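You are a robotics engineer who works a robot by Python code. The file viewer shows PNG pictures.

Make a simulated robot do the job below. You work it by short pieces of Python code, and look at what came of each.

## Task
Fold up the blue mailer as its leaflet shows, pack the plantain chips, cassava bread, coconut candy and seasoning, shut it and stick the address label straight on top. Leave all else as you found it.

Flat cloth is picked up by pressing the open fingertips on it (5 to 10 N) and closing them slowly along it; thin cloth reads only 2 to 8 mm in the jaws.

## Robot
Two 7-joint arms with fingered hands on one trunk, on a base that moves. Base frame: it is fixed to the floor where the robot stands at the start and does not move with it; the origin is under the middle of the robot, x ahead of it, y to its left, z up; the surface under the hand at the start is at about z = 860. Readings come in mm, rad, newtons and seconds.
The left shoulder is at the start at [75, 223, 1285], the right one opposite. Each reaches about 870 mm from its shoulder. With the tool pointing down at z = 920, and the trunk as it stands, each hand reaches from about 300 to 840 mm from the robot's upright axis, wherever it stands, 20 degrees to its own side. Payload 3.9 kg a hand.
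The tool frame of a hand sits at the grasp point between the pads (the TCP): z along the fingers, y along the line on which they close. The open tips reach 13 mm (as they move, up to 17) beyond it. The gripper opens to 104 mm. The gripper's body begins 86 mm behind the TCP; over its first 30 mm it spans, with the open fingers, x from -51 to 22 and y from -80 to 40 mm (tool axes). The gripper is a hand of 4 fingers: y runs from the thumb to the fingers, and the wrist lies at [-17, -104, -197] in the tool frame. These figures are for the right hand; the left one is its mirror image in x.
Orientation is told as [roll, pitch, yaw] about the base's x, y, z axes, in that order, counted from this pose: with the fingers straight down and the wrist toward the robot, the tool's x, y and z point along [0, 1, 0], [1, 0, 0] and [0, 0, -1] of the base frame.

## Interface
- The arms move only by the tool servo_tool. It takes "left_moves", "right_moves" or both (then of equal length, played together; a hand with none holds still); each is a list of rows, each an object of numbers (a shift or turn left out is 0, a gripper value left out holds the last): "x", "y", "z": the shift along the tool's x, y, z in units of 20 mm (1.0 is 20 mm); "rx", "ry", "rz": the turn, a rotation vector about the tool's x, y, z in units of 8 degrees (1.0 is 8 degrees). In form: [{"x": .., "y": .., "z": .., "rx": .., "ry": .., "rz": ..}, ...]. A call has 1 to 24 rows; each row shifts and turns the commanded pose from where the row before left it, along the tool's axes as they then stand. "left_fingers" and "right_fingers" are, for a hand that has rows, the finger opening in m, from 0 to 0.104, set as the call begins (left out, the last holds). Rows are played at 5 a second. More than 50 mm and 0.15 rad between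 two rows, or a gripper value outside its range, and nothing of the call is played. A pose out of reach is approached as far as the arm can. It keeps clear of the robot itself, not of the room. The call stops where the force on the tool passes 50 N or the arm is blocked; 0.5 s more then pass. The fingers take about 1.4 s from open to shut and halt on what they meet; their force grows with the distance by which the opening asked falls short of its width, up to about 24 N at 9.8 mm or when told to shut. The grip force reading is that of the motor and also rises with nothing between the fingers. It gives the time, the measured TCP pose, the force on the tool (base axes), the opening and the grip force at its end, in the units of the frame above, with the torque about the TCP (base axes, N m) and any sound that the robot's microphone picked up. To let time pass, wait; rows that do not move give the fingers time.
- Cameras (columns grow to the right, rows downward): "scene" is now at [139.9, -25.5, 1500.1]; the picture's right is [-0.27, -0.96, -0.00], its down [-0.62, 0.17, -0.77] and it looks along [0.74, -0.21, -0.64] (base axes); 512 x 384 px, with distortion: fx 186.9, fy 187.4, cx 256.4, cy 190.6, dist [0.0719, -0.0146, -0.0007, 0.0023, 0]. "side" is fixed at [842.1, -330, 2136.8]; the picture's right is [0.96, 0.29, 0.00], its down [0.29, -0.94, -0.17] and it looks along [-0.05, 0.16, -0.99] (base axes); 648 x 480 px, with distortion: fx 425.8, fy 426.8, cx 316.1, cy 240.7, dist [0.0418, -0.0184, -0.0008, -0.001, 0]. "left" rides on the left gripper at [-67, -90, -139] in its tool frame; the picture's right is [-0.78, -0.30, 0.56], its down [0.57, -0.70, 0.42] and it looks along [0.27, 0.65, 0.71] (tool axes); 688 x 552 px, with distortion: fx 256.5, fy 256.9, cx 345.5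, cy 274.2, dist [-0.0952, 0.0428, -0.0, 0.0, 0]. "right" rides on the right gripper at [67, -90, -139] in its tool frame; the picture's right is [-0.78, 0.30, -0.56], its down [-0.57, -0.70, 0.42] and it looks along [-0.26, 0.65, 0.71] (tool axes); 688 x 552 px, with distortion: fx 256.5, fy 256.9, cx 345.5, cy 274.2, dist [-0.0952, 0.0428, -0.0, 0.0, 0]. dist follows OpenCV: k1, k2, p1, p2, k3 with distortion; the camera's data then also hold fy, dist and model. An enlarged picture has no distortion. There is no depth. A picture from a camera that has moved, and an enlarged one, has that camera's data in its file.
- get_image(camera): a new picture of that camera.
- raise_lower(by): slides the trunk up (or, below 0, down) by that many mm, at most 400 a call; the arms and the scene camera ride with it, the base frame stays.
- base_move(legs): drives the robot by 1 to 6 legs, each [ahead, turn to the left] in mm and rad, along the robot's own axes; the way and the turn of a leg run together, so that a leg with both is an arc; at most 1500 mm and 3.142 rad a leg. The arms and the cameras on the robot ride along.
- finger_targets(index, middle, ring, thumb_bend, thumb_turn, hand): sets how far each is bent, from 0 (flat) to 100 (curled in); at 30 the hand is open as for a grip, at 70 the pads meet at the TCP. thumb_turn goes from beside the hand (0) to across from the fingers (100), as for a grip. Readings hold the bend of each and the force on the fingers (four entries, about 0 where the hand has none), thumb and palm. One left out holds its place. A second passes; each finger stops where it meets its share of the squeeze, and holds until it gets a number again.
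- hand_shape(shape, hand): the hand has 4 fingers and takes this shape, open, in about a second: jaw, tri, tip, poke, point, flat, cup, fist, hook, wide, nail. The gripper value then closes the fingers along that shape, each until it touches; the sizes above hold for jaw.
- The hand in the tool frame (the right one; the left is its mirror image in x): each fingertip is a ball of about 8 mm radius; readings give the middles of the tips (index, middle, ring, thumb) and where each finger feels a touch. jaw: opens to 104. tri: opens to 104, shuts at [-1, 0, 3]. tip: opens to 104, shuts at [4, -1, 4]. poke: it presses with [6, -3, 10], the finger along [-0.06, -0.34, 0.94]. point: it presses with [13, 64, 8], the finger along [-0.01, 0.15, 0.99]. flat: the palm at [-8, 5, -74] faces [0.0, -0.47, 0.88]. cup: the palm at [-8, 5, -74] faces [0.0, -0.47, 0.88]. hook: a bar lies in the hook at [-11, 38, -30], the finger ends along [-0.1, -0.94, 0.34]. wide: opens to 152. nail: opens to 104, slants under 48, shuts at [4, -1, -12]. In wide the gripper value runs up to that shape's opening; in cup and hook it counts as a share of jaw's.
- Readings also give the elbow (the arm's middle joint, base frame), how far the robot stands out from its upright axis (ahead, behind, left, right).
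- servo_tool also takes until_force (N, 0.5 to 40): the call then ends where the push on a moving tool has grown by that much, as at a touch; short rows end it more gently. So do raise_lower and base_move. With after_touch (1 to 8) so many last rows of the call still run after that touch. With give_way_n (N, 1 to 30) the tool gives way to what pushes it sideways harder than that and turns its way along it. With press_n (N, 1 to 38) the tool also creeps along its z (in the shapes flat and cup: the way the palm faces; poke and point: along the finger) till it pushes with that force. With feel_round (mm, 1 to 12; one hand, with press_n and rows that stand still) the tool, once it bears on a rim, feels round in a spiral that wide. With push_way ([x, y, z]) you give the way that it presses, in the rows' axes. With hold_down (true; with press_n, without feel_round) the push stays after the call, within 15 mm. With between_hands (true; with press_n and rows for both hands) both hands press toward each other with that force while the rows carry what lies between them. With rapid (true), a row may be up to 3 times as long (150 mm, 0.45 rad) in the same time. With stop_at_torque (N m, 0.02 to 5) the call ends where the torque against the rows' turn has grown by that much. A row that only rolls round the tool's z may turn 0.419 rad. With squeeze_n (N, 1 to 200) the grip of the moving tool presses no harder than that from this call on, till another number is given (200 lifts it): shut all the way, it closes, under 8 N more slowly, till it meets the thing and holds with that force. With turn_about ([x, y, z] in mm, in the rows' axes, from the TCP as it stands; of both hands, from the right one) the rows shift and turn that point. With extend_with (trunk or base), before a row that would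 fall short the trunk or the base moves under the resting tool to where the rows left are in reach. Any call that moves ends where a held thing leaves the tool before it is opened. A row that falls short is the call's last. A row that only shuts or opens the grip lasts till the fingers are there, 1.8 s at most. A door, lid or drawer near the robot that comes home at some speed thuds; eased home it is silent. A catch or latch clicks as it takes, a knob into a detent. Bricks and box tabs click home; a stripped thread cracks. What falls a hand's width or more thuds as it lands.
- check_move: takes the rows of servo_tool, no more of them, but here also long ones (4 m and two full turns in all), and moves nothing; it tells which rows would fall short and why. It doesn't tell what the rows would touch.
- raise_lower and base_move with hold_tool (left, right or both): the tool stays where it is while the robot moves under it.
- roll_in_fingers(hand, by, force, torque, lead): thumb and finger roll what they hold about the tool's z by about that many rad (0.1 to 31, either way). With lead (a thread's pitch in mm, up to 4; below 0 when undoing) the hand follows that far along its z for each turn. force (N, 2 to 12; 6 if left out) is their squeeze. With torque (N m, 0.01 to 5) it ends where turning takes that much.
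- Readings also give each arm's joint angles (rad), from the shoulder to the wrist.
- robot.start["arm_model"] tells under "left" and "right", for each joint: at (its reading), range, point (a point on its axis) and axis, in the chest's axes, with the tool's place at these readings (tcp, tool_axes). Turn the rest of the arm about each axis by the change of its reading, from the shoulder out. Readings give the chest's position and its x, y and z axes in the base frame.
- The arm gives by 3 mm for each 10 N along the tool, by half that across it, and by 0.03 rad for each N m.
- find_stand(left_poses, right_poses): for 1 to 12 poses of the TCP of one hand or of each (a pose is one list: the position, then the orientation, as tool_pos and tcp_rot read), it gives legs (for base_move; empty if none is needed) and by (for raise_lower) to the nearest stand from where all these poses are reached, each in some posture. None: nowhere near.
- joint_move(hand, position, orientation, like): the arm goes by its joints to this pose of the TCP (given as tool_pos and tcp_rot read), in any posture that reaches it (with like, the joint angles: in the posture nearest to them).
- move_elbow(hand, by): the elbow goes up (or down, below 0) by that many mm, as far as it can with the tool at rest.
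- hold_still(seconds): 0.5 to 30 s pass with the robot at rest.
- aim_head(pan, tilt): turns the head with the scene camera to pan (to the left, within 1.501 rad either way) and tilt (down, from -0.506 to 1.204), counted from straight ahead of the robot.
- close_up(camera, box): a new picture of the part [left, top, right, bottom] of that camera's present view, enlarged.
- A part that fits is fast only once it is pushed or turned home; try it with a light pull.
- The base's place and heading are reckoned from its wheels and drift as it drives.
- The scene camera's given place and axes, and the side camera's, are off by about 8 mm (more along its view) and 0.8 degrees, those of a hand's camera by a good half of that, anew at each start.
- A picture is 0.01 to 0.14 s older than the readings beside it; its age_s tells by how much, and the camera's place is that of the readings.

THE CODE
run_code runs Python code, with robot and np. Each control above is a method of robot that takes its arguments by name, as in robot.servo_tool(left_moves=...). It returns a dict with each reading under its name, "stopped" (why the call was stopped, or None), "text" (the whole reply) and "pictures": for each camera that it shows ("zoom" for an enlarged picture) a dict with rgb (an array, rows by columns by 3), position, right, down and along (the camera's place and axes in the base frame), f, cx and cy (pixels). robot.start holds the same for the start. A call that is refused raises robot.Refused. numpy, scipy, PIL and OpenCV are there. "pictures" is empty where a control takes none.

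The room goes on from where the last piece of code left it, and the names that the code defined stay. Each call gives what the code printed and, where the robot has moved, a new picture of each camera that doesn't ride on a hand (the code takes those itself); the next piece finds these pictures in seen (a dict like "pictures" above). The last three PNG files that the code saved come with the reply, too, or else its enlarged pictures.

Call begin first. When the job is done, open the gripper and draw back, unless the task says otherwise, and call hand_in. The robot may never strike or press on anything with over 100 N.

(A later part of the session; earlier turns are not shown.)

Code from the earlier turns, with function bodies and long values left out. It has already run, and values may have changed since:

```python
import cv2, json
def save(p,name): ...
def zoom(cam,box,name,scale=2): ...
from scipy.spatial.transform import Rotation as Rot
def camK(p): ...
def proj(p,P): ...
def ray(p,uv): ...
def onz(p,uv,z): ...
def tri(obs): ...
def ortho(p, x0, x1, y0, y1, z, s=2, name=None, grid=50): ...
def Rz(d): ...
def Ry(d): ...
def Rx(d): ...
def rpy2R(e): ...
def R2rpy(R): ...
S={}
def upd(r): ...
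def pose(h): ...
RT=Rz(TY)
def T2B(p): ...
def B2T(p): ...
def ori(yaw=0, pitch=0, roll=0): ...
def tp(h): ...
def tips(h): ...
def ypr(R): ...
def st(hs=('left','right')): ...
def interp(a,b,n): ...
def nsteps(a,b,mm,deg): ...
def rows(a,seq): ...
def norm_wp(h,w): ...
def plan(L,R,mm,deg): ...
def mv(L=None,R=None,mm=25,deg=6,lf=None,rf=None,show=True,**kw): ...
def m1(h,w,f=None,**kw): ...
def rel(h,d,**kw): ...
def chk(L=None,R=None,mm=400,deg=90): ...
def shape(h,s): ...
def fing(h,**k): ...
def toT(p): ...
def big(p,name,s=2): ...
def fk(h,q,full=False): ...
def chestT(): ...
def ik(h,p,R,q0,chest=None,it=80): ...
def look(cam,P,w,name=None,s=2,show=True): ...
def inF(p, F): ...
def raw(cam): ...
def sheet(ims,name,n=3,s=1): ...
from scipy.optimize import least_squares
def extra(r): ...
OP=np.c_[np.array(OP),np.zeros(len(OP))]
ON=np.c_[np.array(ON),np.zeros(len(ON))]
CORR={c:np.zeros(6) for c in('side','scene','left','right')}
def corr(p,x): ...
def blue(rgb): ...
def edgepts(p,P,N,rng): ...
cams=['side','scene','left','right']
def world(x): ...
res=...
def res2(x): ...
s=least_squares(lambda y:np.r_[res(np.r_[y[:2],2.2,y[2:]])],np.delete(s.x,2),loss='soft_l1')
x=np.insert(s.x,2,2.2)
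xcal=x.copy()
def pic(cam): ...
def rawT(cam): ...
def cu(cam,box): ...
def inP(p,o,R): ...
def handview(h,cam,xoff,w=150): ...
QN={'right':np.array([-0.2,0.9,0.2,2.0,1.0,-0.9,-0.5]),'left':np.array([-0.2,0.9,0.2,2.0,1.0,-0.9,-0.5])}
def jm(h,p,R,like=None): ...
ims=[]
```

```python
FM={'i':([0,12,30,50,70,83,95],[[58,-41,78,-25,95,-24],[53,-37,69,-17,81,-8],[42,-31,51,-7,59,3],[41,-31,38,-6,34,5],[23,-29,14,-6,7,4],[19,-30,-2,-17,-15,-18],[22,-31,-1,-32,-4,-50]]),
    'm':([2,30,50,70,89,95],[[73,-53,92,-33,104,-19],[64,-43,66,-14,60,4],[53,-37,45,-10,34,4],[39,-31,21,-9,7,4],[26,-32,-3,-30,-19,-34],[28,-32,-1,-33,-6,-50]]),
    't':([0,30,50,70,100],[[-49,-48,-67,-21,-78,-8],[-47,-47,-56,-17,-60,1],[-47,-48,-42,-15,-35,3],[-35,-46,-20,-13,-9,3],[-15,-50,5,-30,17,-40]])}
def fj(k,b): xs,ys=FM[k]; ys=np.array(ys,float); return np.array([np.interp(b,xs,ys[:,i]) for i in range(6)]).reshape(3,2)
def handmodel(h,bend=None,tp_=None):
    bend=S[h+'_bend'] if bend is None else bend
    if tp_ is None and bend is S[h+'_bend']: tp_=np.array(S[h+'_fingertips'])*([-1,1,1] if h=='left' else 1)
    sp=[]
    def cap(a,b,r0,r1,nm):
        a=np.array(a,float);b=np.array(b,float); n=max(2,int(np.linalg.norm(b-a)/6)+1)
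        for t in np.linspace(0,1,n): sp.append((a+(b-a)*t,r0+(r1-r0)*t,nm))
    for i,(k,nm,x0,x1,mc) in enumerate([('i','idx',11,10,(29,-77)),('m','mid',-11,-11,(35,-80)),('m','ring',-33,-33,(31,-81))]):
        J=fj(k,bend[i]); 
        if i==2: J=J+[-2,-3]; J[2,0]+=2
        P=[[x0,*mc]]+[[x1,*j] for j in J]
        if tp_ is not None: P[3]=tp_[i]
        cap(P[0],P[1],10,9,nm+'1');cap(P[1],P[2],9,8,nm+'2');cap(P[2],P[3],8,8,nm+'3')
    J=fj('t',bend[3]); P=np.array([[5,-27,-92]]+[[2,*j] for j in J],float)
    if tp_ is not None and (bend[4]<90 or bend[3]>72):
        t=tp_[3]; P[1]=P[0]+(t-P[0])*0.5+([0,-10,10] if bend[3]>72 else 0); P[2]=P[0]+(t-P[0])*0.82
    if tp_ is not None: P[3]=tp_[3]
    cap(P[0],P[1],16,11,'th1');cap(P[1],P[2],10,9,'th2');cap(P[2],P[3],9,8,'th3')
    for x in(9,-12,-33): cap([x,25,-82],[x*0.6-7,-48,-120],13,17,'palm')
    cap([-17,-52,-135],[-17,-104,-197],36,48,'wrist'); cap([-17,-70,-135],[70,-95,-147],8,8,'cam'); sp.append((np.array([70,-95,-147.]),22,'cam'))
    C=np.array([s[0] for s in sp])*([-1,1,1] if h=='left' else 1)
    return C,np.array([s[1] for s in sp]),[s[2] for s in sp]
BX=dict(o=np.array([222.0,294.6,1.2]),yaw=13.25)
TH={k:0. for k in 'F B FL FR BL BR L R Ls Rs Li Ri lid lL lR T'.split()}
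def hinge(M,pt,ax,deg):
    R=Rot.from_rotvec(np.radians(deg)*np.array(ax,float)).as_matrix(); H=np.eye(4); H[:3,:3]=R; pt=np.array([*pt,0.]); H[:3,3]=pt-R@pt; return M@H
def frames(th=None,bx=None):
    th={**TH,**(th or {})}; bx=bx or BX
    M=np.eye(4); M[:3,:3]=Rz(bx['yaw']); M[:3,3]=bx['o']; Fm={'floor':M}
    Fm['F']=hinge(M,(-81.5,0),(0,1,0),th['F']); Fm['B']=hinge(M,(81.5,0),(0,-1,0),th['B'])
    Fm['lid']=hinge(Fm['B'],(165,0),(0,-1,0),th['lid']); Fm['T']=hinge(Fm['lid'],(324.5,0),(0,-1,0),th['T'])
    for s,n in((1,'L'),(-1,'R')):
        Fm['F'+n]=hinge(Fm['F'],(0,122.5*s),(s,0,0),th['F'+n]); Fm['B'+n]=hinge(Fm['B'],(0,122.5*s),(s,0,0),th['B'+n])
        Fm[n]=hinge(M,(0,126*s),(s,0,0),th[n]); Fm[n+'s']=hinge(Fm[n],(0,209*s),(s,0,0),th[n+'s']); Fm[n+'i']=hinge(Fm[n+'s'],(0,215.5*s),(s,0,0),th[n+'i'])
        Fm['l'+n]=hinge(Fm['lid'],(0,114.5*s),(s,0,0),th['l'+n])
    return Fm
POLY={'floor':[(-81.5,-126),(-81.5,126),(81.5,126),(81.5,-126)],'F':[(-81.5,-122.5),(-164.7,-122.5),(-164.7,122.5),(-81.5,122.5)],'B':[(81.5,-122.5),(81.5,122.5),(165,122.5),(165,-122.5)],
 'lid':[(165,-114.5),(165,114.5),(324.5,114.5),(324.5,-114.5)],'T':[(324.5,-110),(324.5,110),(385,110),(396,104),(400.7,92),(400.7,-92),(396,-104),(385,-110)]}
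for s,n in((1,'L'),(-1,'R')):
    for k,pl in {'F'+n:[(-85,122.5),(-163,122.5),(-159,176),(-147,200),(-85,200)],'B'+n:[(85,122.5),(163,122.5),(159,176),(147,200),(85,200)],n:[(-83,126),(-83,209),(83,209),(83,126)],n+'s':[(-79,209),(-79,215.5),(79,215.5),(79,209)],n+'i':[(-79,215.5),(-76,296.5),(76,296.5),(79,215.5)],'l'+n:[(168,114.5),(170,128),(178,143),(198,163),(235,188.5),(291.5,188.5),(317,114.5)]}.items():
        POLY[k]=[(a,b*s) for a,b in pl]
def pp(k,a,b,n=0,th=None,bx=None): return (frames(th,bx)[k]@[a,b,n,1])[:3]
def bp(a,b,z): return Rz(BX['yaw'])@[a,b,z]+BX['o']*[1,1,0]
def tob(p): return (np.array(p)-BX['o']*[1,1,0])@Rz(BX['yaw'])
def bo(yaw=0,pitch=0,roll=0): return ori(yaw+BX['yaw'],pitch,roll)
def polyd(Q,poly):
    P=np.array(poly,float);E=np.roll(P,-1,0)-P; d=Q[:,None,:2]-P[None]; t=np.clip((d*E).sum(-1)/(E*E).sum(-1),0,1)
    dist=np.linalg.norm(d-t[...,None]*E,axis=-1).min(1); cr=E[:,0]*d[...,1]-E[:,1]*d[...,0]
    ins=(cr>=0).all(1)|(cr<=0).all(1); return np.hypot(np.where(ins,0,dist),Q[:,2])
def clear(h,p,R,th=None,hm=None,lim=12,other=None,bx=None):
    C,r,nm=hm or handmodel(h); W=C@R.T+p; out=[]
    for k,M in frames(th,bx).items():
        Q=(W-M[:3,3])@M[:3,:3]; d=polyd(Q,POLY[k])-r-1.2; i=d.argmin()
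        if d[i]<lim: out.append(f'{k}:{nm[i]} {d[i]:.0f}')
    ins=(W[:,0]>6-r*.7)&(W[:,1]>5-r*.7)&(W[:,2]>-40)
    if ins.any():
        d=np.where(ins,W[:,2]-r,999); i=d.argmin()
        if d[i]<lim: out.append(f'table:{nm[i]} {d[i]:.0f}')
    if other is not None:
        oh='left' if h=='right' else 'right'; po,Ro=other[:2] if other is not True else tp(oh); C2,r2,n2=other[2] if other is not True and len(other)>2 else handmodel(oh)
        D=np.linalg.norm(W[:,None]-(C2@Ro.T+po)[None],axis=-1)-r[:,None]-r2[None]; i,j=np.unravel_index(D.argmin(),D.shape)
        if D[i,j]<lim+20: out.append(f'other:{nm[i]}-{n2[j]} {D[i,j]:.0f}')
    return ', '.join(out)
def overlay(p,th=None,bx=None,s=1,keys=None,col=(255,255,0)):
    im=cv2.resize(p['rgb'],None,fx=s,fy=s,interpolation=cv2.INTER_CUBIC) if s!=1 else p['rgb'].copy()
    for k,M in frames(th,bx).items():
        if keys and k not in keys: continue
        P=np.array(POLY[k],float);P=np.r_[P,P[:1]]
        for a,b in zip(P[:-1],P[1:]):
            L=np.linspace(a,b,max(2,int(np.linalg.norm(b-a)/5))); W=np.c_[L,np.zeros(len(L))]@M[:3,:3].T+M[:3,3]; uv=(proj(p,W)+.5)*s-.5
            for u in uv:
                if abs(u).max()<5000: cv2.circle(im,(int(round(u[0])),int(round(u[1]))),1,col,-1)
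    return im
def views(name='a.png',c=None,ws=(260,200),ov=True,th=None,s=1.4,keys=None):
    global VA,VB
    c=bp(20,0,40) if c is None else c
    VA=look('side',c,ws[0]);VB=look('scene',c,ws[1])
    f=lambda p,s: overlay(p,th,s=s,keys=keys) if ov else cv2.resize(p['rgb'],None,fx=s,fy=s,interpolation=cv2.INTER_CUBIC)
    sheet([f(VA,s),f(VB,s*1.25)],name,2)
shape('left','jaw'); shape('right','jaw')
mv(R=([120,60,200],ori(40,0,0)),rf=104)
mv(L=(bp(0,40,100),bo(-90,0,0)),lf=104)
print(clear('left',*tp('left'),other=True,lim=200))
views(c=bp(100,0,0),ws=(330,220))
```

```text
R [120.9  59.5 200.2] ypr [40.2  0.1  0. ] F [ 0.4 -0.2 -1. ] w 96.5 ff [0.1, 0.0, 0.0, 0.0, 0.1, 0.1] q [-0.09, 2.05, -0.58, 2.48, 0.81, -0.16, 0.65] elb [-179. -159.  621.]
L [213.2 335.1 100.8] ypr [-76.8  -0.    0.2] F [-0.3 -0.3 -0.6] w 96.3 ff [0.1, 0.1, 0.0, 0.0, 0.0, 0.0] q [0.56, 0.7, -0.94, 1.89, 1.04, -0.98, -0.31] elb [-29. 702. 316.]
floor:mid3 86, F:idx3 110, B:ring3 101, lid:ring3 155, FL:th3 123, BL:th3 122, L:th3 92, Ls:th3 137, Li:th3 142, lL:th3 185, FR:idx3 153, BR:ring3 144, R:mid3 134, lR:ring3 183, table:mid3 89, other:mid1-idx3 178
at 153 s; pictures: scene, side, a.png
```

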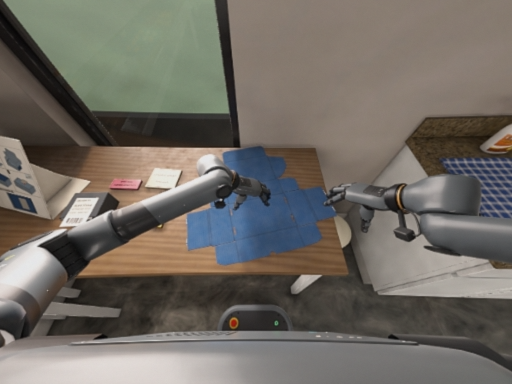

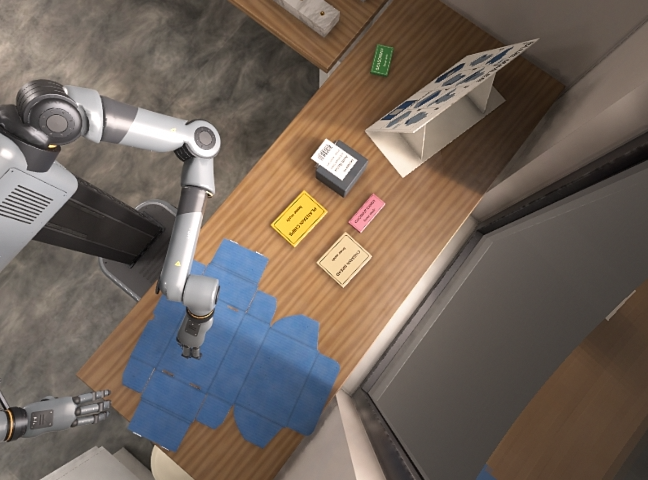

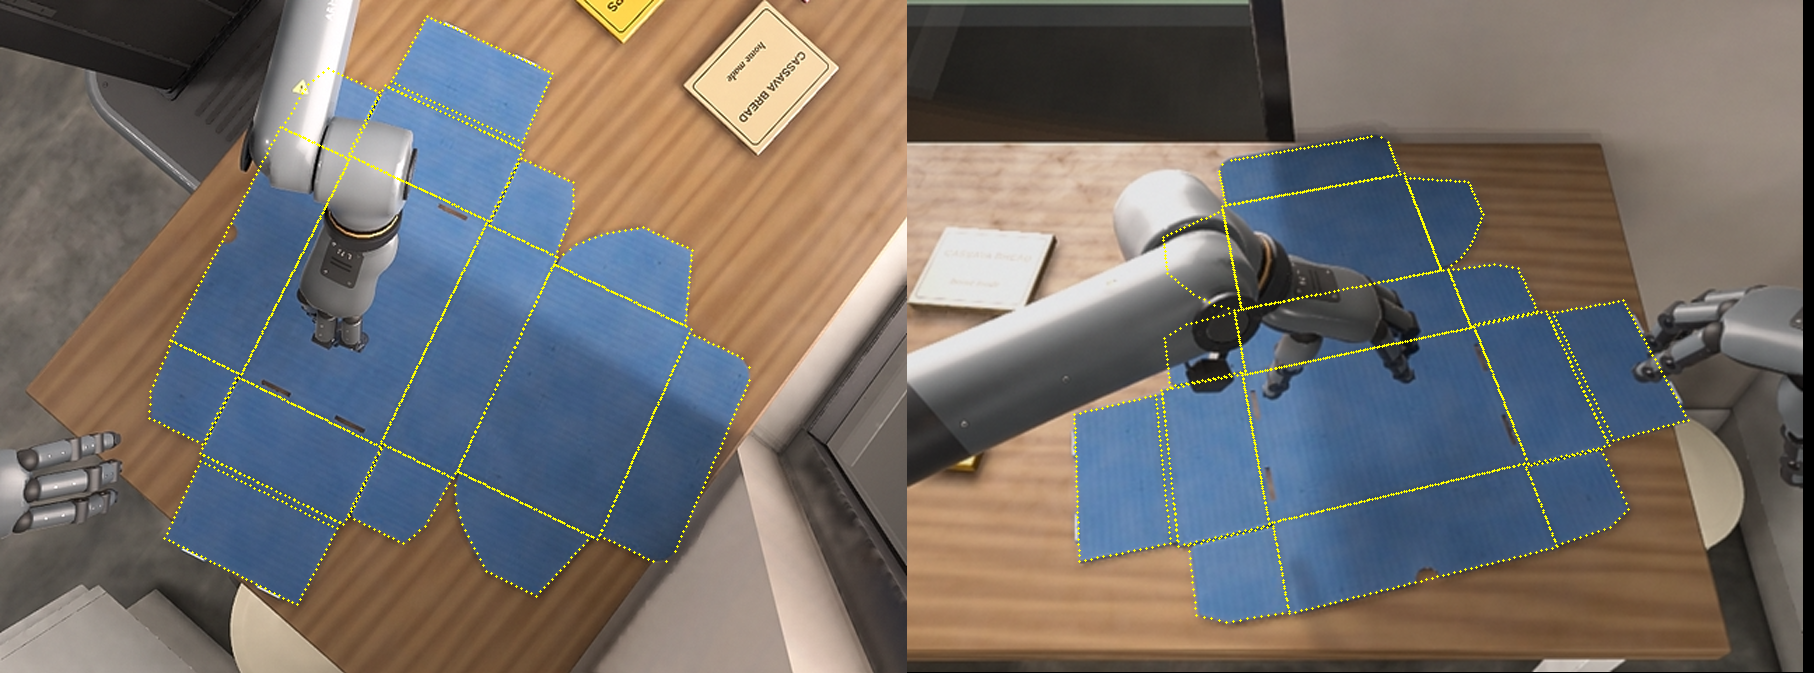

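```python
def still(n): return [dict(x=0)]*n
def hold(h,N,n=6):
    r=upd(robot.servo_tool(**{h+'_moves':still(n)},press_n=N,hold_down=True)); extra(r); st([h]); return r
print(S['left_fingertips'])
mv(L=(bp(-15,40,22),bo(-90,-1,0)))
mv(L=(bp(-15,40,8),None),mm=2,until_force=3); hold('left',12); print(tob(tips('left')))
shape('right','nail')
jm('right',bp(-165,-75,60),bo(0,0,0))
rel('right',[0,0,0],f=30); print(S['right_fingertips'],S['right_bend'])
fing('right',index=100); print(S['right_fingertips'],S['right_bend'])
print(tob(tips('right')))
look('right',tips('right')[3],200,'a.png',1.5)
```

```text
[[-11.6, 56.9, 3.1], [11.4, 60.4, 4.1], [34.5, 59.1, -0.7], [-0.2, -59.8, 1.2]]
L [197.6 328.   21.7] ypr [-76.9  -1.1  -0.2] F [ 0.   0.2 -0.1] w 96.3 ff [0.0, 0.0, 0.0, 0.0, 0.1, 0.0] q [0.5, 0.61, -1.03, 1.73, 0.96, -0.87, -0.38] elb [-45. 682. 294.]
  >> stopped in row 6 (left hand): the force on the tool changed by as much as was asked; the commanded pose now lies on the row's line, as far along as the tool got | left_touch: [-, [14.0, 62.7, 12.0], -, -]
STOPPED stopped in row 6 (left hand): the force on the tool changed by as much as was asked; the commanded pose now lies on the row's line, as far along as the tool got
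L [198.2 328.8  16.9] ypr [-76.9  -0.9  -0.2] F [-0.1 -0.9  0.8] w 96.3 ff [0.1, 0.2, 0.0, 0.0, 0.1, 0.1] q [0.5, 0.61, -1.03, 1.72, 0.96, -0.85, -0.39] elb [-43. 685. 292.]
  >> left_touch: [-, [9.3, 62.1, 12.1], -, -]
L [198.4 328.2  15.2] ypr [-77.1   0.6   0.5] F [-2.8  3.2 12.6] w 96.1 ff [0.0, 12.9, 0.0, 0.0, 0.0, 0.0] q [0.49, 0.61, -1.03, 1.71, 0.98, -0.82, -0.42] elb [-46. 684. 293.]
[[-27.2 -18.7  12.6]
 [ -3.9 -21.2  12.3]
 [ 18.8 -21.2  16.8]
 [-15.1  97.9  13.3]]
  >> left_touch: [-, [9.4, 62.5, 11.5], -, -]
ik [-0.43, 0.62, -0.68, 2.28, -0.18, -0.99, 0.62] 0.0 0.0 0.24
  >> left_touch: [-, [8.6, 63.0, 11.6], -, -]
R [ 78.6 184.5  61.1] ypr [13.5  0.3  0.2] F [ 1.3 -0.5 -0.8] w 93.0 ff [0.0, 0.0, 0.0, 0.0, 0.0, 0.1] q [-0.44, 0.61, -0.67, 2.28, -0.17, -0.99, 0.6] elb [-314.  -38.  272.]
  >> left_touch: [-, [8.7, 64.2, 11.3], -, -]
R [ 78.4 185.   60.8] ypr [13.5  0.3  0.2] F [ 0.7  1.  -0.4] w 29.1 ff [0.0, 0.0, 0.0, 0.0, 0.0, 0.0] q [-0.44, 0.61, -0.67, 2.28, -0.18, -0.99, 0.6] elb [-314.  -38.  272.]
[[9.1, 19.9, -11.7], [-11.1, -4.7, -46.7], [-29.1, -6.7, -54.3], [0.8, -21.1, -14.5]] [71.0, 94.0, 96.0, 50.0, 100.0]
  >> left_touch: [-, [8.8, 63.1, 12.3], -, -]
[[7.1, -2.9, -29.2], [-11.3, -4.6, -46.5], [-29.6, -6.8, -53.7], [0.8, -23.7, -12.8]] [84.0, 93.0, 95.0, 50.0, 100.0]
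[[-168.   -66.8   89.9]
 [-169.7  -85.3  107.1]
 [-171.8 -103.6  114.2]
 [-188.6  -73.1   73.4]]
at 168 s; pictures: scene, side, a.png
```

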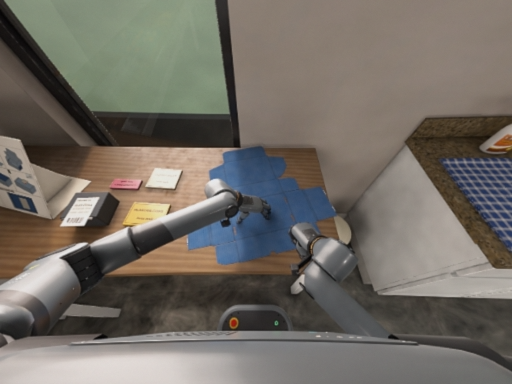

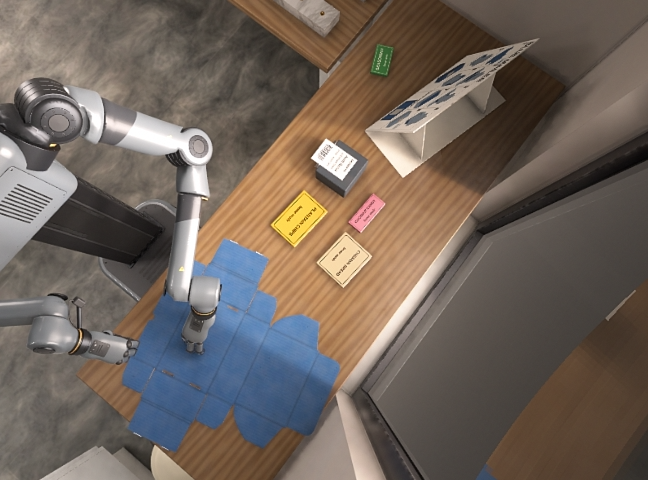

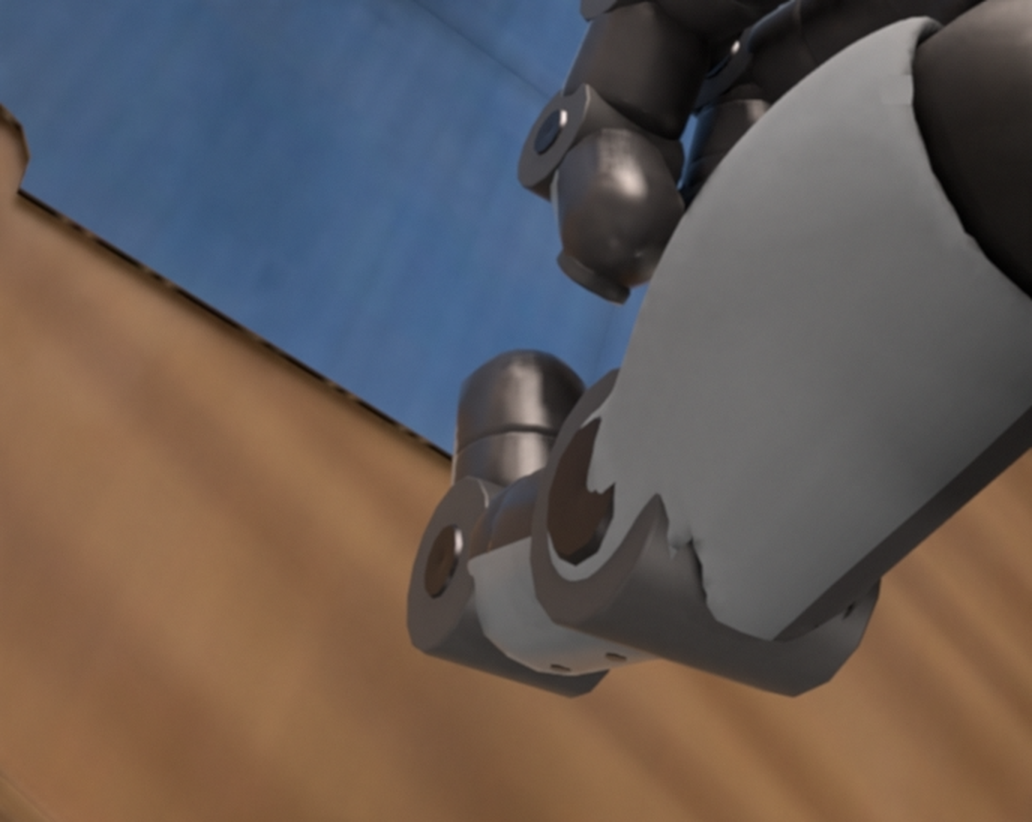

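```python
def extra(r):
    ls=[l for l in r['text'].split('\n') if not any(l.startswith(k) for k in('t:','left_','right_','trunk travel','robot x','stands out','chest ','head pan')) and 'joints allow' not in l]
    ls=[l.replace('the force on the tool changed by as much as was asked; the commanded pose now lies on the row\'s line, as far along as the tool got','touch') for l in ls if l.strip()]
    if ls: print('  >>',' | '.join(ls))
def upd(r):
    for h in('left','right'): S[h+'_touch']=None
    for k,v in r.items():
        if k not in('pictures',): S[k]=v
    return r
def st(hs=('left','right'),q=False):
    for h in hs:
        p,R=tp(h)
        print(h[0].upper(),'box',tob(p),'ypr',ypr(Rz(-BX['yaw'])@R),'F',np.array(S[h+'_wrist_force'])@RT@Rz(BX['yaw']),'w',S[h+'_gripper_width'],'ff',S[h+'_finger forces'],('touch '+str(S[h+'_touch'])) if S.get(h+'_touch') else '', ('q '+str(np.round(S[h+'_joint angles'],2).tolist())+' elb '+str(B2T(S[h+'_elbow']).round())) if q else '')
def mv(L=None,R=None,mm=25,deg=6,lf=None,rf=None,show=True,**kw):
    P=plan(L,R,mm,deg); n=len(next(iter(P.values())))
    for i in range(0,n,24):
        a={h+'_moves':P[h][i:i+24] for h in P}
        if lf is not None: a['left_fingers']=lf/1000
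        if rf is not None: a['right_fingers']=rf/1000
        r=upd(robot.servo_tool(**a,**kw)); extra(r)
        if r['stopped'] or 'out of reach' in r['text']: break
    if show: st(list(P))
    return r
mv(L=(bp(-15,40,20),bo(-90,-2,1.5)))
hold('left',14,8); print(tob(tips('left')))
mv(R=(bp(-158,-75,8),bo(0,-5,0)))
mv(R=(bp(-158,-75,-10),None),mm=2,until_force=2.5); print(tob(tips('right'))[3])
for k in range(4):
    upd(robot.servo_tool(right_moves=[dict(y=0.05,z=0)]*4,press_n=3)); st(['right']); print(tob(tips('right'))[3])
look('right',tips('right')[3],160,'a.png',1.5)
```

```text
L box [-14.3  39.   17.1] ypr [-90.2  -2.8   1.1] F [-0.6 -0.4  7.9] w 96.5 ff [0.1, 7.3, 0.0, 0.0, 0.1, 0.0] touch [None, [6.3, 65.7, 12.2], None, None] 
L box [-15.   37.4  16.9] ypr [-90.2  -1.8   1.4] F [ 0.3 -0.6 14.6] w 95.8 ff [0.1, 14.8, 0.0, 0.0, 0.1, 0.0] touch [None, [6.6, 64.5, 13.0], None, None] 
[[-26.7 -19.3  11.7]
 [ -3.3 -24.   12.3]
 [ 19.3 -21.8  16.6]
 [-15.   97.2  17.5]]
R box [-157.6  -75.8    8.2] ypr [-0.2 -5.  -0.3] F [-0.4 -0.7  0.1] w 32.8 ff [0.1, 0.1, 0.0, 0.1, 0.0, 0.1]  
  >> stopped in row 10 (right hand): touch
R box [-158.4  -74.3   -6.4] ypr [-0.2 -5.  -0.3] F [-0.   0.3  0. ] w 32.7 ff [0.0, 0.0, 0.0, 0.0, 0.1, 0.1]  
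[-180.8  -73.3    8.4]
R box [-154.7  -75.    -6. ] ypr [-0.2 -5.  -0.3] F [-1.1  0.2  4.4] w 32.6 ff [0.0, 0.0, 0.0, 0.0, 3.9, 0.1] touch [None, None, None, [5.7, -18.8, -4.8]] 
[-177.2  -74.1    8.8]
R box [-151.2  -75.8   -5.4] ypr [-0.2 -5.  -0.3] F [-1.2  0.2  3.4] w 32.6 ff [0.0, 0.1, 0.0, 0.1, 3.8, 0.0] touch [None, None, None, [6.2, -18.8, -5.2]] 
[-173.7  -74.8    9.4]
R box [-147.5  -75.6   -5.7] ypr [-0.2 -5.  -0.3] F [-1.9  0.5  3.2] w 32.6 ff [0.1, 0.0, 0.0, 0.0, 4.5, 0.0] touch [None, None, None, [4.8, -19.1, -5.2]] 
[-170.   -74.6    9.1]
R box [-145.   -76.1   -5.6] ypr [-0.2 -5.2 -0.4] F [-5.8 -1.   4.7] w 34.3 ff [0.0, 0.0, 0.0, 0.0, 9.4, 0.1] touch [None, None, None, [1.7, -20.3, -4.9]] 
[-170.1  -74.7    9.2]
at 180 s; pictures: scene, side, a.png
```

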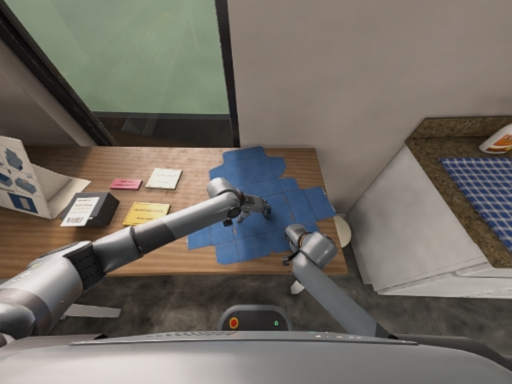

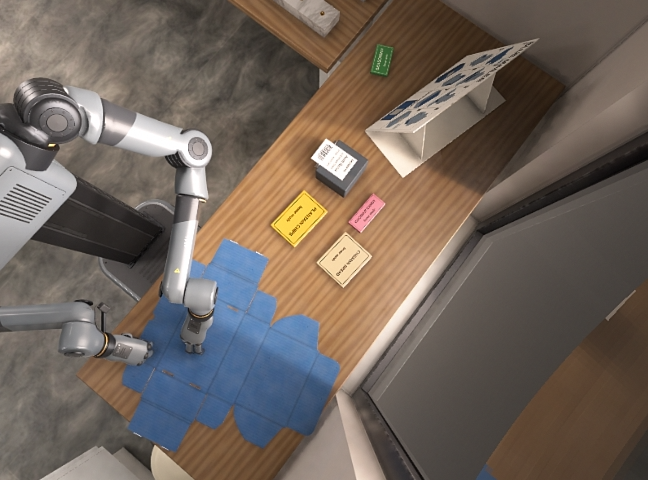

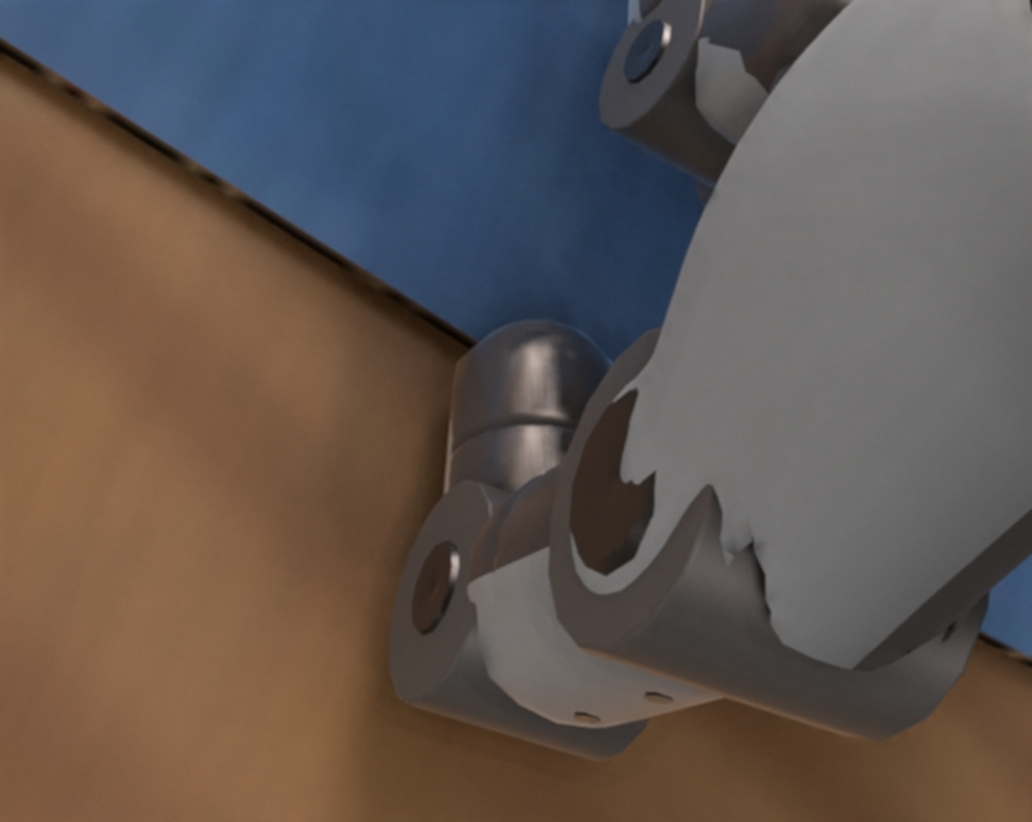

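```python
for d in ([0.3,0,5],[0.7,0,5],[1.3,0,6]):
    rel('right',Rz(BX['yaw'])@d,mm=2); print(tob(tips('right'))[3])
z=look('right',tips('right')[3],300); z2=look('left',tips('right')[3],200)
sheet([z['rgb'],z2['rgb']],'a.png',2,1.2)
```

```text
R box [-145.1  -75.7   -3.9] ypr [-0.2 -5.2 -0.4] F [-3.8  0.1 -0.3] w 34.8 ff [0.1, 0.0, 0.0, 0.0, 4.2, 0.0] touch [None, None, None, [-2.6, -20.1, -4.2]] 
[-169.3  -74.6   10.8]
R box [-142.3  -75.8    1. ] ypr [-0.4 -5.2 -0.4] F [-4.   0.4 -0.9] w 34.9 ff [0.1, 0.1, 0.0, 0.1, 4.7, 0.0] touch [None, None, None, [-4.5, -20.7, -3.8]] 
[-166.6  -74.7   15.7]
R box [-139.   -75.2    9.3] ypr [-0.1 -5.  -0.3] F [-0.5 -0.3  0.2] w 33.0 ff [0.0, 0.0, 0.0, 0.0, 0.0, 0.0]  
[-161.5  -73.7   24.2]
at 183 s; pictures: scene, side, a.png
```

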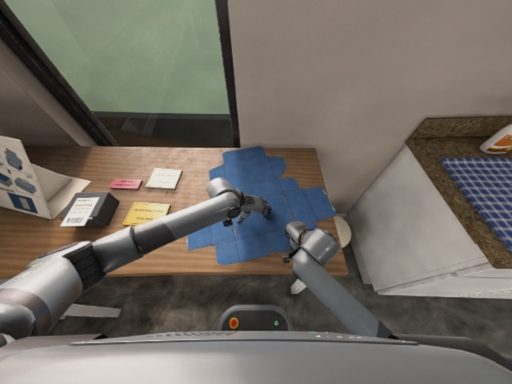

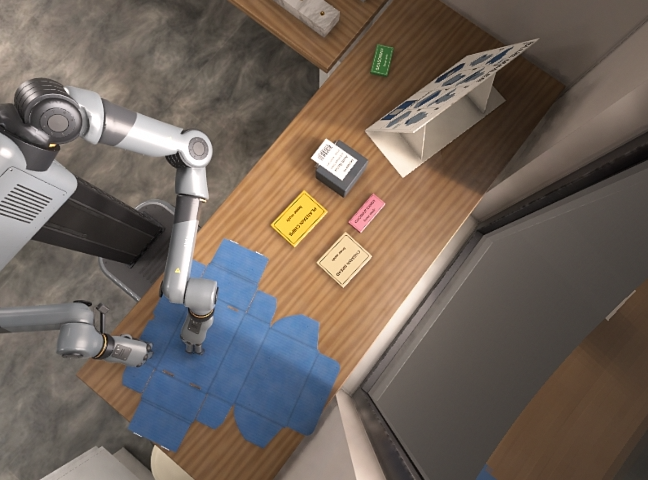

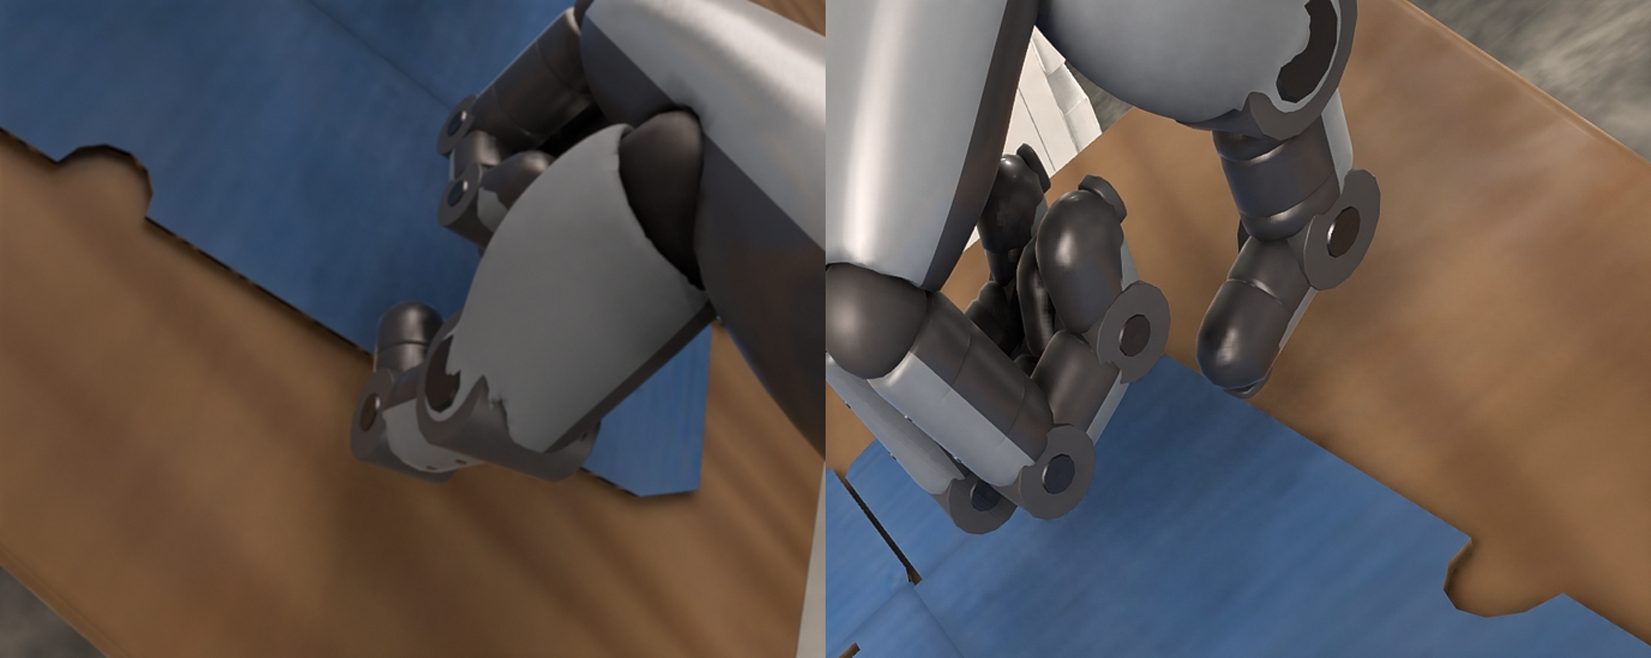

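```python
def fitflat(ps,mask=None,rngs=(15,8,6),z=2.2):
    x=np.r_[BX['o'][:2],BX['yaw']]; I0=np.arange(len(OP)) if mask is None else np.where(mask(OP))[0]
    def w(x): R=Rz(x[2]); return OP[I0]@R.T+[x[0],x[1],z],ON[I0]@R.T
    for rng in rngs:
        P,N=w(x); I=[];W=[]
        for p in ps:
            e=edgepts(p,P,N,rng)
            if e: I+=[i for i,_ in e]; W.append(onz(p,[u for _,u in e],z))
        W=np.concatenate(W);I=np.array(I)
        def f(x): P,N=w(x); return ((W-P[I])*N[I]).sum(1)
        s=least_squares(f,x,loss='soft_l1'); x=s.x
    print('fit',np.round(x,2).tolist(),len(I),np.median(abs(s.fun)).round(2)); BX['o'][:2]=x[:2]; BX['yaw']=x[2]
rel('right',Rz(BX['yaw'])@[-25,0,15])
fitflat([look('side',bp(100,0,0),330),look('scene',bp(100,0,0),220)])
mv(L=(bp(-25,40,25),bo(-90,1.8,0)))
hold('left',15,10); print(tob(tips('left')))
```

```text
R box [-167.4  -75.6   24.5] ypr [-0.1 -5.  -0.3] F [-0.2 -0.3  0.6] w 32.9 ff [0.0, 0.1, 0.0, 0.0, 0.1, 0.1]  
fit [222.49, 294.23, 13.36] 219 0.49
L box [-24.8  45.   17.6] ypr [-89.6  -0.2  -0.2] F [-0.4 -1.2  1.5] w 103.0 ff [0.0, 1.2, 0.0, 0.1, 0.1, 0.1] touch [None, [13.2, 58.5, 13.9], None, None] 
L box [-24.2  42.2  12.7] ypr [-89.7   1.4  -0.2] F [-1.4  6.3 14.4] w 95.4 ff [0.0, 14.6, 0.0, 0.0, 0.6, 0.0] touch [None, [12.3, 64.9, 12.0], None, [-0.4, -61.2, 8.8]] 
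[[-35.5 -14.9  11. ]
 [-12.3 -18.6  10.8]
 [ 10.6 -16.7  14.7]
 [-24.9 102.8  10.5]]
at 187 s; pictures: scene, side, 237_zoom.png, 240_zoom.png
```

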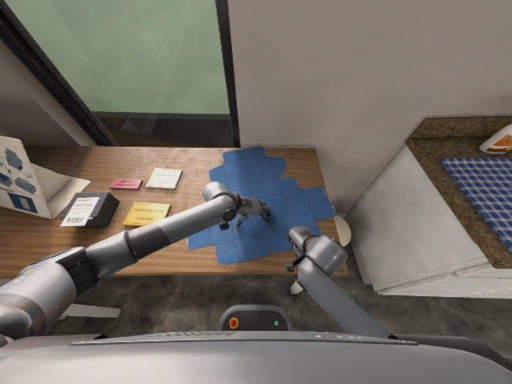

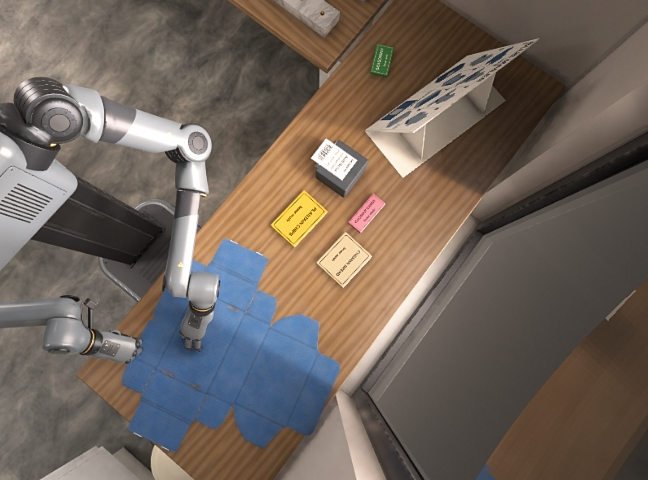

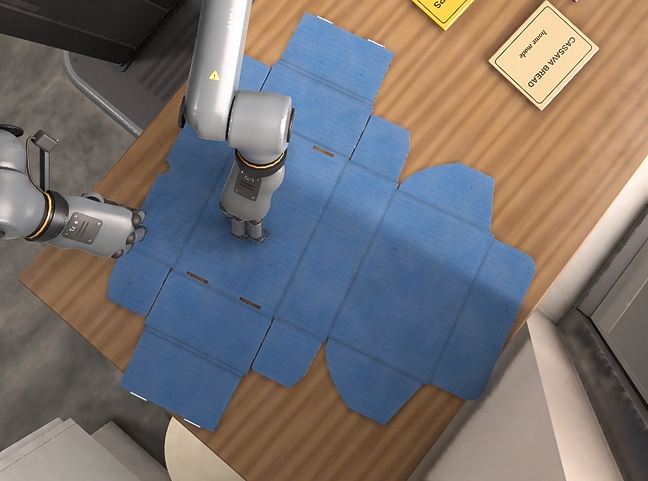

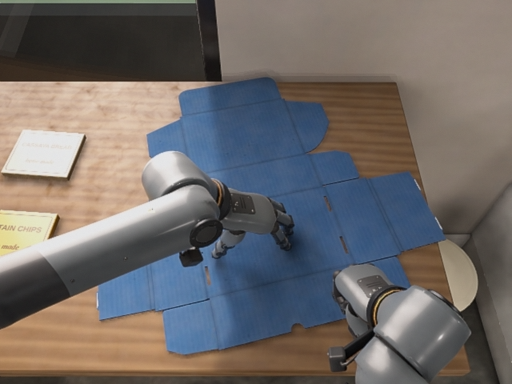

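```python
mv(L=(tp('left')[0],bo(-90,2.8,0)),show=False); hold('left',18,8)
rel('right',[0,0,0],f=14); fing('right',index=100); print(S['right_fingertips'],S['right_bend'])
def place(h,i,P,R):  # tool pose that puts fingertip i at P
    return (np.array(P,float)-R@np.array(S[h+'_fingertips'][i]),R)
mv(R=place('right',3,bp(-178,-75,20),bo(0,2,0)))
mv(R=place('right',3,bp(-178,-75,5),bo(0,2,0)),mm=2,until_force=2.5); print(tob(tips('right'))[3])
for k in range(4):
    upd(robot.servo_tool(right_moves=[dict(y=0.05,z=0)]*4,press_n=3)); st(['right']); print(tob(tips('right'))[3])
z=look('left',tips('right')[3],80,'a.png',1.2)
```

```text
L box [-23.3  42.2  13.2] ypr [-90.2   1.9   0.1] F [-0.5  4.7 20.9] w 93.1 ff [0.1, 13.3, 0.0, 0.0, 6.4, 0.0] touch [None, [11.5, 62.2, 12.5], None, [-3.1, -66.4, 7.6]] 
R box [-166.1  -73.9   25.3] ypr [-0.3 -5.1 -0.3] F [ 0.7 -1.  -0.2] w 16.2 ff [0.0, 0.1, 0.1, 0.0, 0.0, 0.0]  
[[6.4, -10.3, -33.5], [-11.5, -4.7, -44.8], [-29.6, -6.8, -53.7], [0.4, -16.2, -13.9]] [88.0, 93.0, 95.0, 50.0, 100.0]
R box [-162.5  -76.4    4.4] ypr [-0.2  2.   0.1] F [ 0.5 -0.5 -0.3] w 22.3 ff [0.0, 0.1, 0.0, 0.1, 0.0, 0.0]  
  >> stopped in row 7 (right hand): touch
R box [-160.2  -75.5   -3. ] ypr [-0.2  2.   0.2] F [0.3 0.2 0.3] w 30.9 ff [0.0, 0.1, 0.0, 0.0, 0.4, 0.0] touch [None, None, None, [5.4, -10.7, -2.9]] 
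[-176.9  -75.1   10.3]
R box [-157.8  -75.4   -4.2] ypr [-0.2  2.   0.1] F [-1.1  0.3  3.1] w 30.1 ff [0.0, 0.0, 0.1, 0.0, 3.0, 0.0] touch [None, None, None, [4.4, -11.5, -3.8]] 
[-174.5  -75.     9.1]
R box [-154.7  -75.    -3.3] ypr [-0.2  1.8  0.2] F [-3.2 -0.3  5.6] w 30.4 ff [0.0, 0.0, 0.0, 0.0, 7.3, 0.0] touch [None, None, None, [1.8, -10.3, -4.4]] 
[-171.3  -74.6   10.1]
R box [-151.7  -75.9   -3.5] ypr [-0.3  1.7  0.2] F [-8.8 -0.7  3.2] w 32.0 ff [0.1, 0.0, 0.0, 0.0, 11.2, 0.1] touch [None, None, None, [-0.1, -12.9, -3.8]] 
[-169.7  -75.6    7.6]
R box [-147.5  -74.9   -1.6] ypr [-0.2  1.7  0.2] F [-9.  -1.2  3. ] w 32.4 ff [0.1, 0.0, 0.0, 0.0, 10.7, 0.1] touch [None, None, None, [-1.8, -13.1, -2.1]] 
[-165.1  -74.6    8. ]
at 200 s; pictures: scene, side, a.png
```

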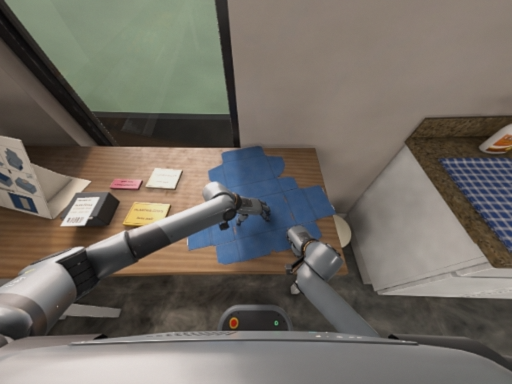

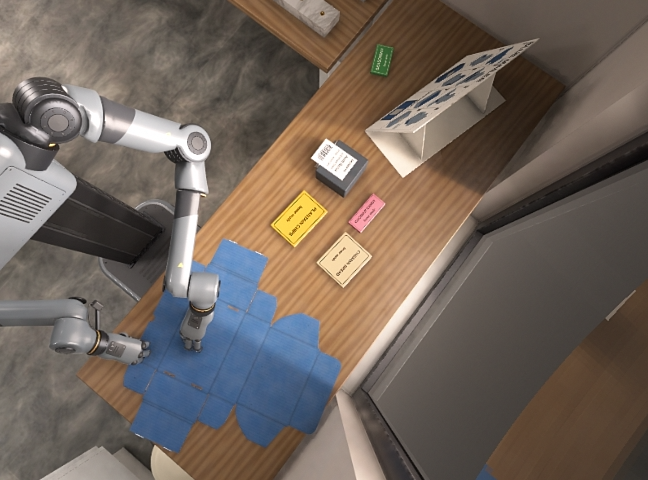

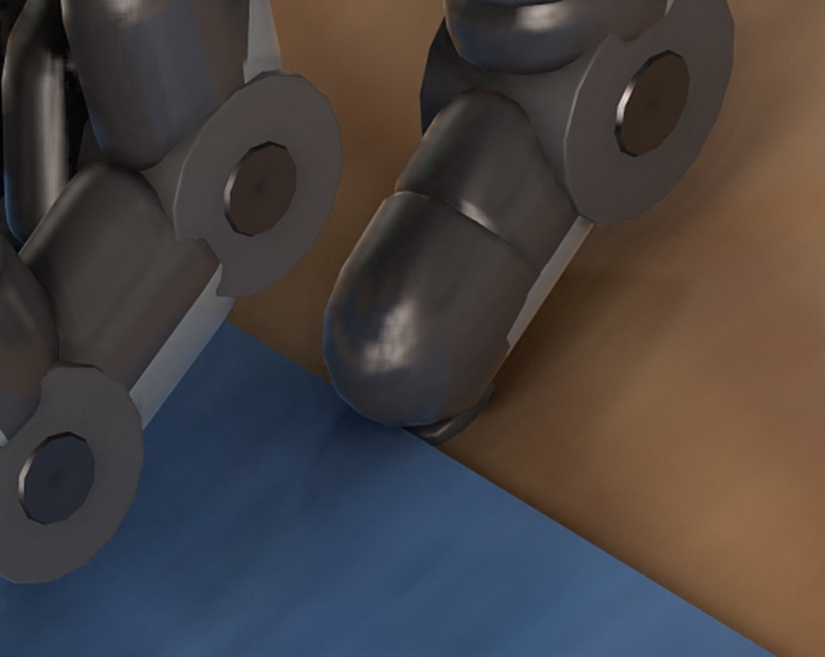

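```python
def brows(h,ds):  # rows from box-frame displacements, relative to the commanded pose
    R=tp(h)[1]; out=[]
    for d in ds: v=R.T@Rz(BX['yaw'])@np.array(d,float)/20; out.append(dict(x=v[0],y=v[1],z=v[2]))
    return out
def step(h,d,n=2,w=2,**kw):
    r=upd(robot.servo_tool(**{h+'_moves':brows(h,[np.array(d)/n]*n)+still(w)},**kw)); extra(r); return r
for d in ([-1,0,4],[0,0,4],[0.5,0,4],[0.7,0,4],[1,0,4],[1.2,0,4]):
    step('right',d); st(['right']); print(tob(tips('right'))[3])
z=look('left',tips('right')[3],200,'a.png',1.2)
```

```text
R box [-147.5  -75.     1.2] ypr [-0.2  1.7  0.2] F [-6.  -1.   0.2] w 32.5 ff [0.0, 0.0, 0.0, 0.0, 6.1, 0.0] touch [None, None, None, [-5.3, -13.4, -3.1]] 
[-165.1  -74.7   10.8]
R box [-148.3  -75.9    5.2] ypr [-0.2  1.7  0.2] F [-5.8 -1.  -0.4] w 32.2 ff [0.1, 0.1, 0.1, 0.0, 5.5, 0.1] touch [None, None, None, [-4.8, -13.2, -3.4]] 
[-165.9  -75.6   14.8]
R box [-146.9  -75.6    9.2] ypr [-0.2  1.8  0.2] F [-4.9 -0.2 -1.4] w 32.7 ff [0.0, 0.0, 0.0, 0.0, 4.2, 0.1] touch [None, None, None, [-4.4, -12.3, -2.9]] 
[-164.5  -75.4   18.7]
R box [-145.4  -76.4   12. ] ypr [-0.2  1.7  0.1] F [-5.9 -0.1 -1.7] w 32.8 ff [0.0, 0.0, 0.0, 0.1, 5.3, 0.0] touch [None, None, None, [-4.7, -13.2, -2.7]] 
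[-163.   -76.1   21.6]
R box [-142.8  -76.1   18.6] ypr [-0.3  2.   0.1] F [ 0.7 -0.7  0. ] w 30.3 ff [0.0, 0.0, 0.1, 0.1, 0.0, 0.1]  
[-159.   -76.6   30.4]
R box [-141.9  -75.2   22. ] ypr [-0.3  2.   0.1] F [ 1.2 -0.8 -0.4] w 30.3 ff [0.1, 0.0, 0.0, 0.1, 0.0, 0.0]  
[-158.1  -75.7   33.8]
at 209 s; pictures: scene, side, a.png
```

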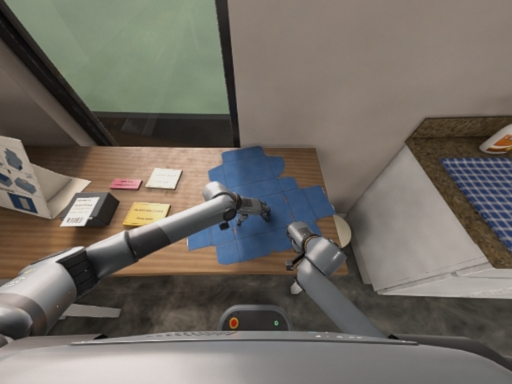

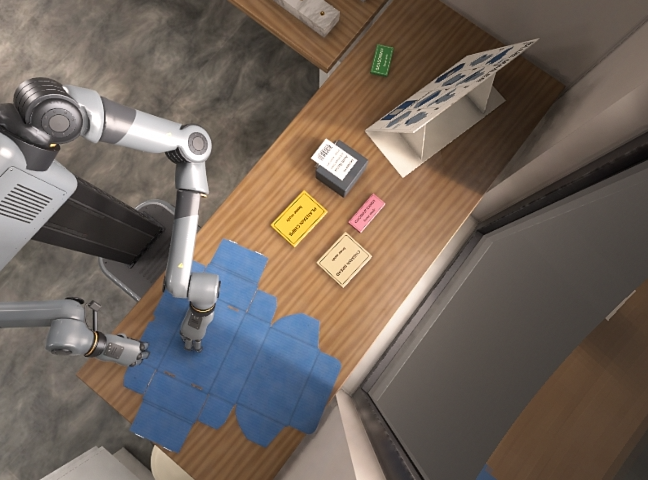

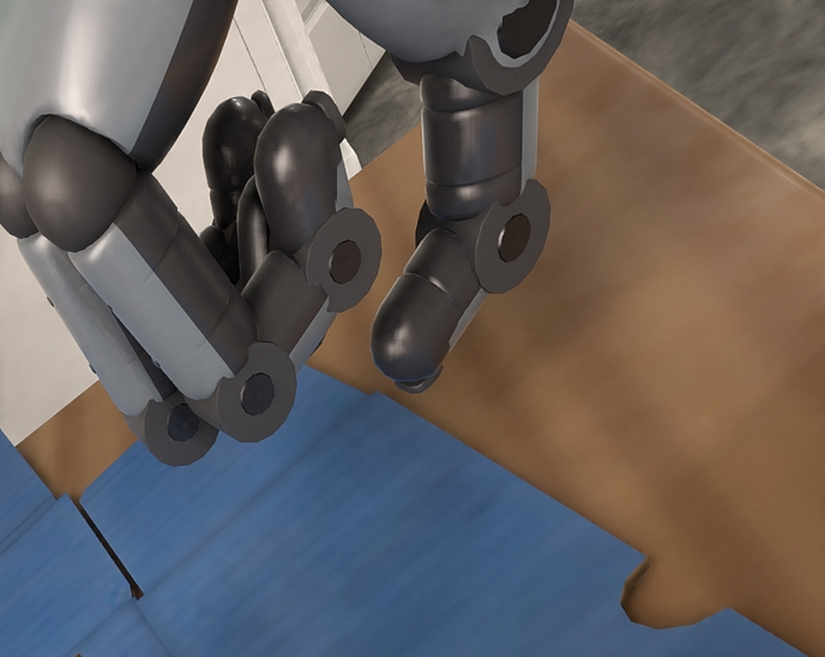

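```python
mv(R=([80,20,140],ori(30,0)))
fitflat([look('side',bp(100,0,0),330),look('scene',bp(100,0,0),220)])
def carry(h,o1,yaw1,n):
    p,R=tp(h); o0=BX['o'].copy(); y0=BX['yaw']; seq=[]
    for k in range(1,n+1):
        f=k/n; Q=Rz((yaw1-y0)*f); o=o0+(np.r_[o1,o0[2]]-o0)*f; seq.append((o+Q@(p-o0),Q@R))
    return rows((p,R),seq)
hold('left',12,4)
r=upd(robot.servo_tool(left_moves=carry('left',[165,275],6,14),press_n=12)); extra(r); st(['left'],True)
BX['o'][:2]=[165,275]; BX['yaw']=6
fitflat([look('side',bp(100,0,0),330),look('scene',bp(100,0,0),220)],rngs=(30,15,8,6))
views(c=bp(100,0,0),ws=(330,220))
```

```text
R box [-201.5 -233.1  142.5] ypr [16.9 -0.2  0.2] F [1.  0.4 0.2] w 30.3 ff [0.0, 0.1, 0.0, 0.2, 0.0, 0.1]  
fit [224.88, 294.53, 14.23] 236 0.58
L box [-25.7  42.7  13.3] ypr [-90.8   1.4  -0.3] F [1.7 0.2 9.8] w 92.8 ff [0.0, 6.2, 0.0, 0.1, 4.7, 0.0] touch [None, [12.3, 64.0, 12.4], None, [-4.3, -63.8, 8.6]] 
L box [-80.1  41.5  13.2] ypr [-99.2   1.5   0.1] F [ 4.   0.3 11.2] w 90.7 ff [0.1, 5.5, 0.0, 0.1, 5.4, 0.0] touch [None, [9.9, 64.5, 12.3], None, [-4.9, -62.6, 8.5]] q [0.42, 0.66, -1.09, 1.86, 0.96, -0.83, -0.47] elb [-69. 697. 287.]
fit [159.25, 286.54, -0.56] 35 1.36
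at 219 s; pictures: scene, side, a.png
```

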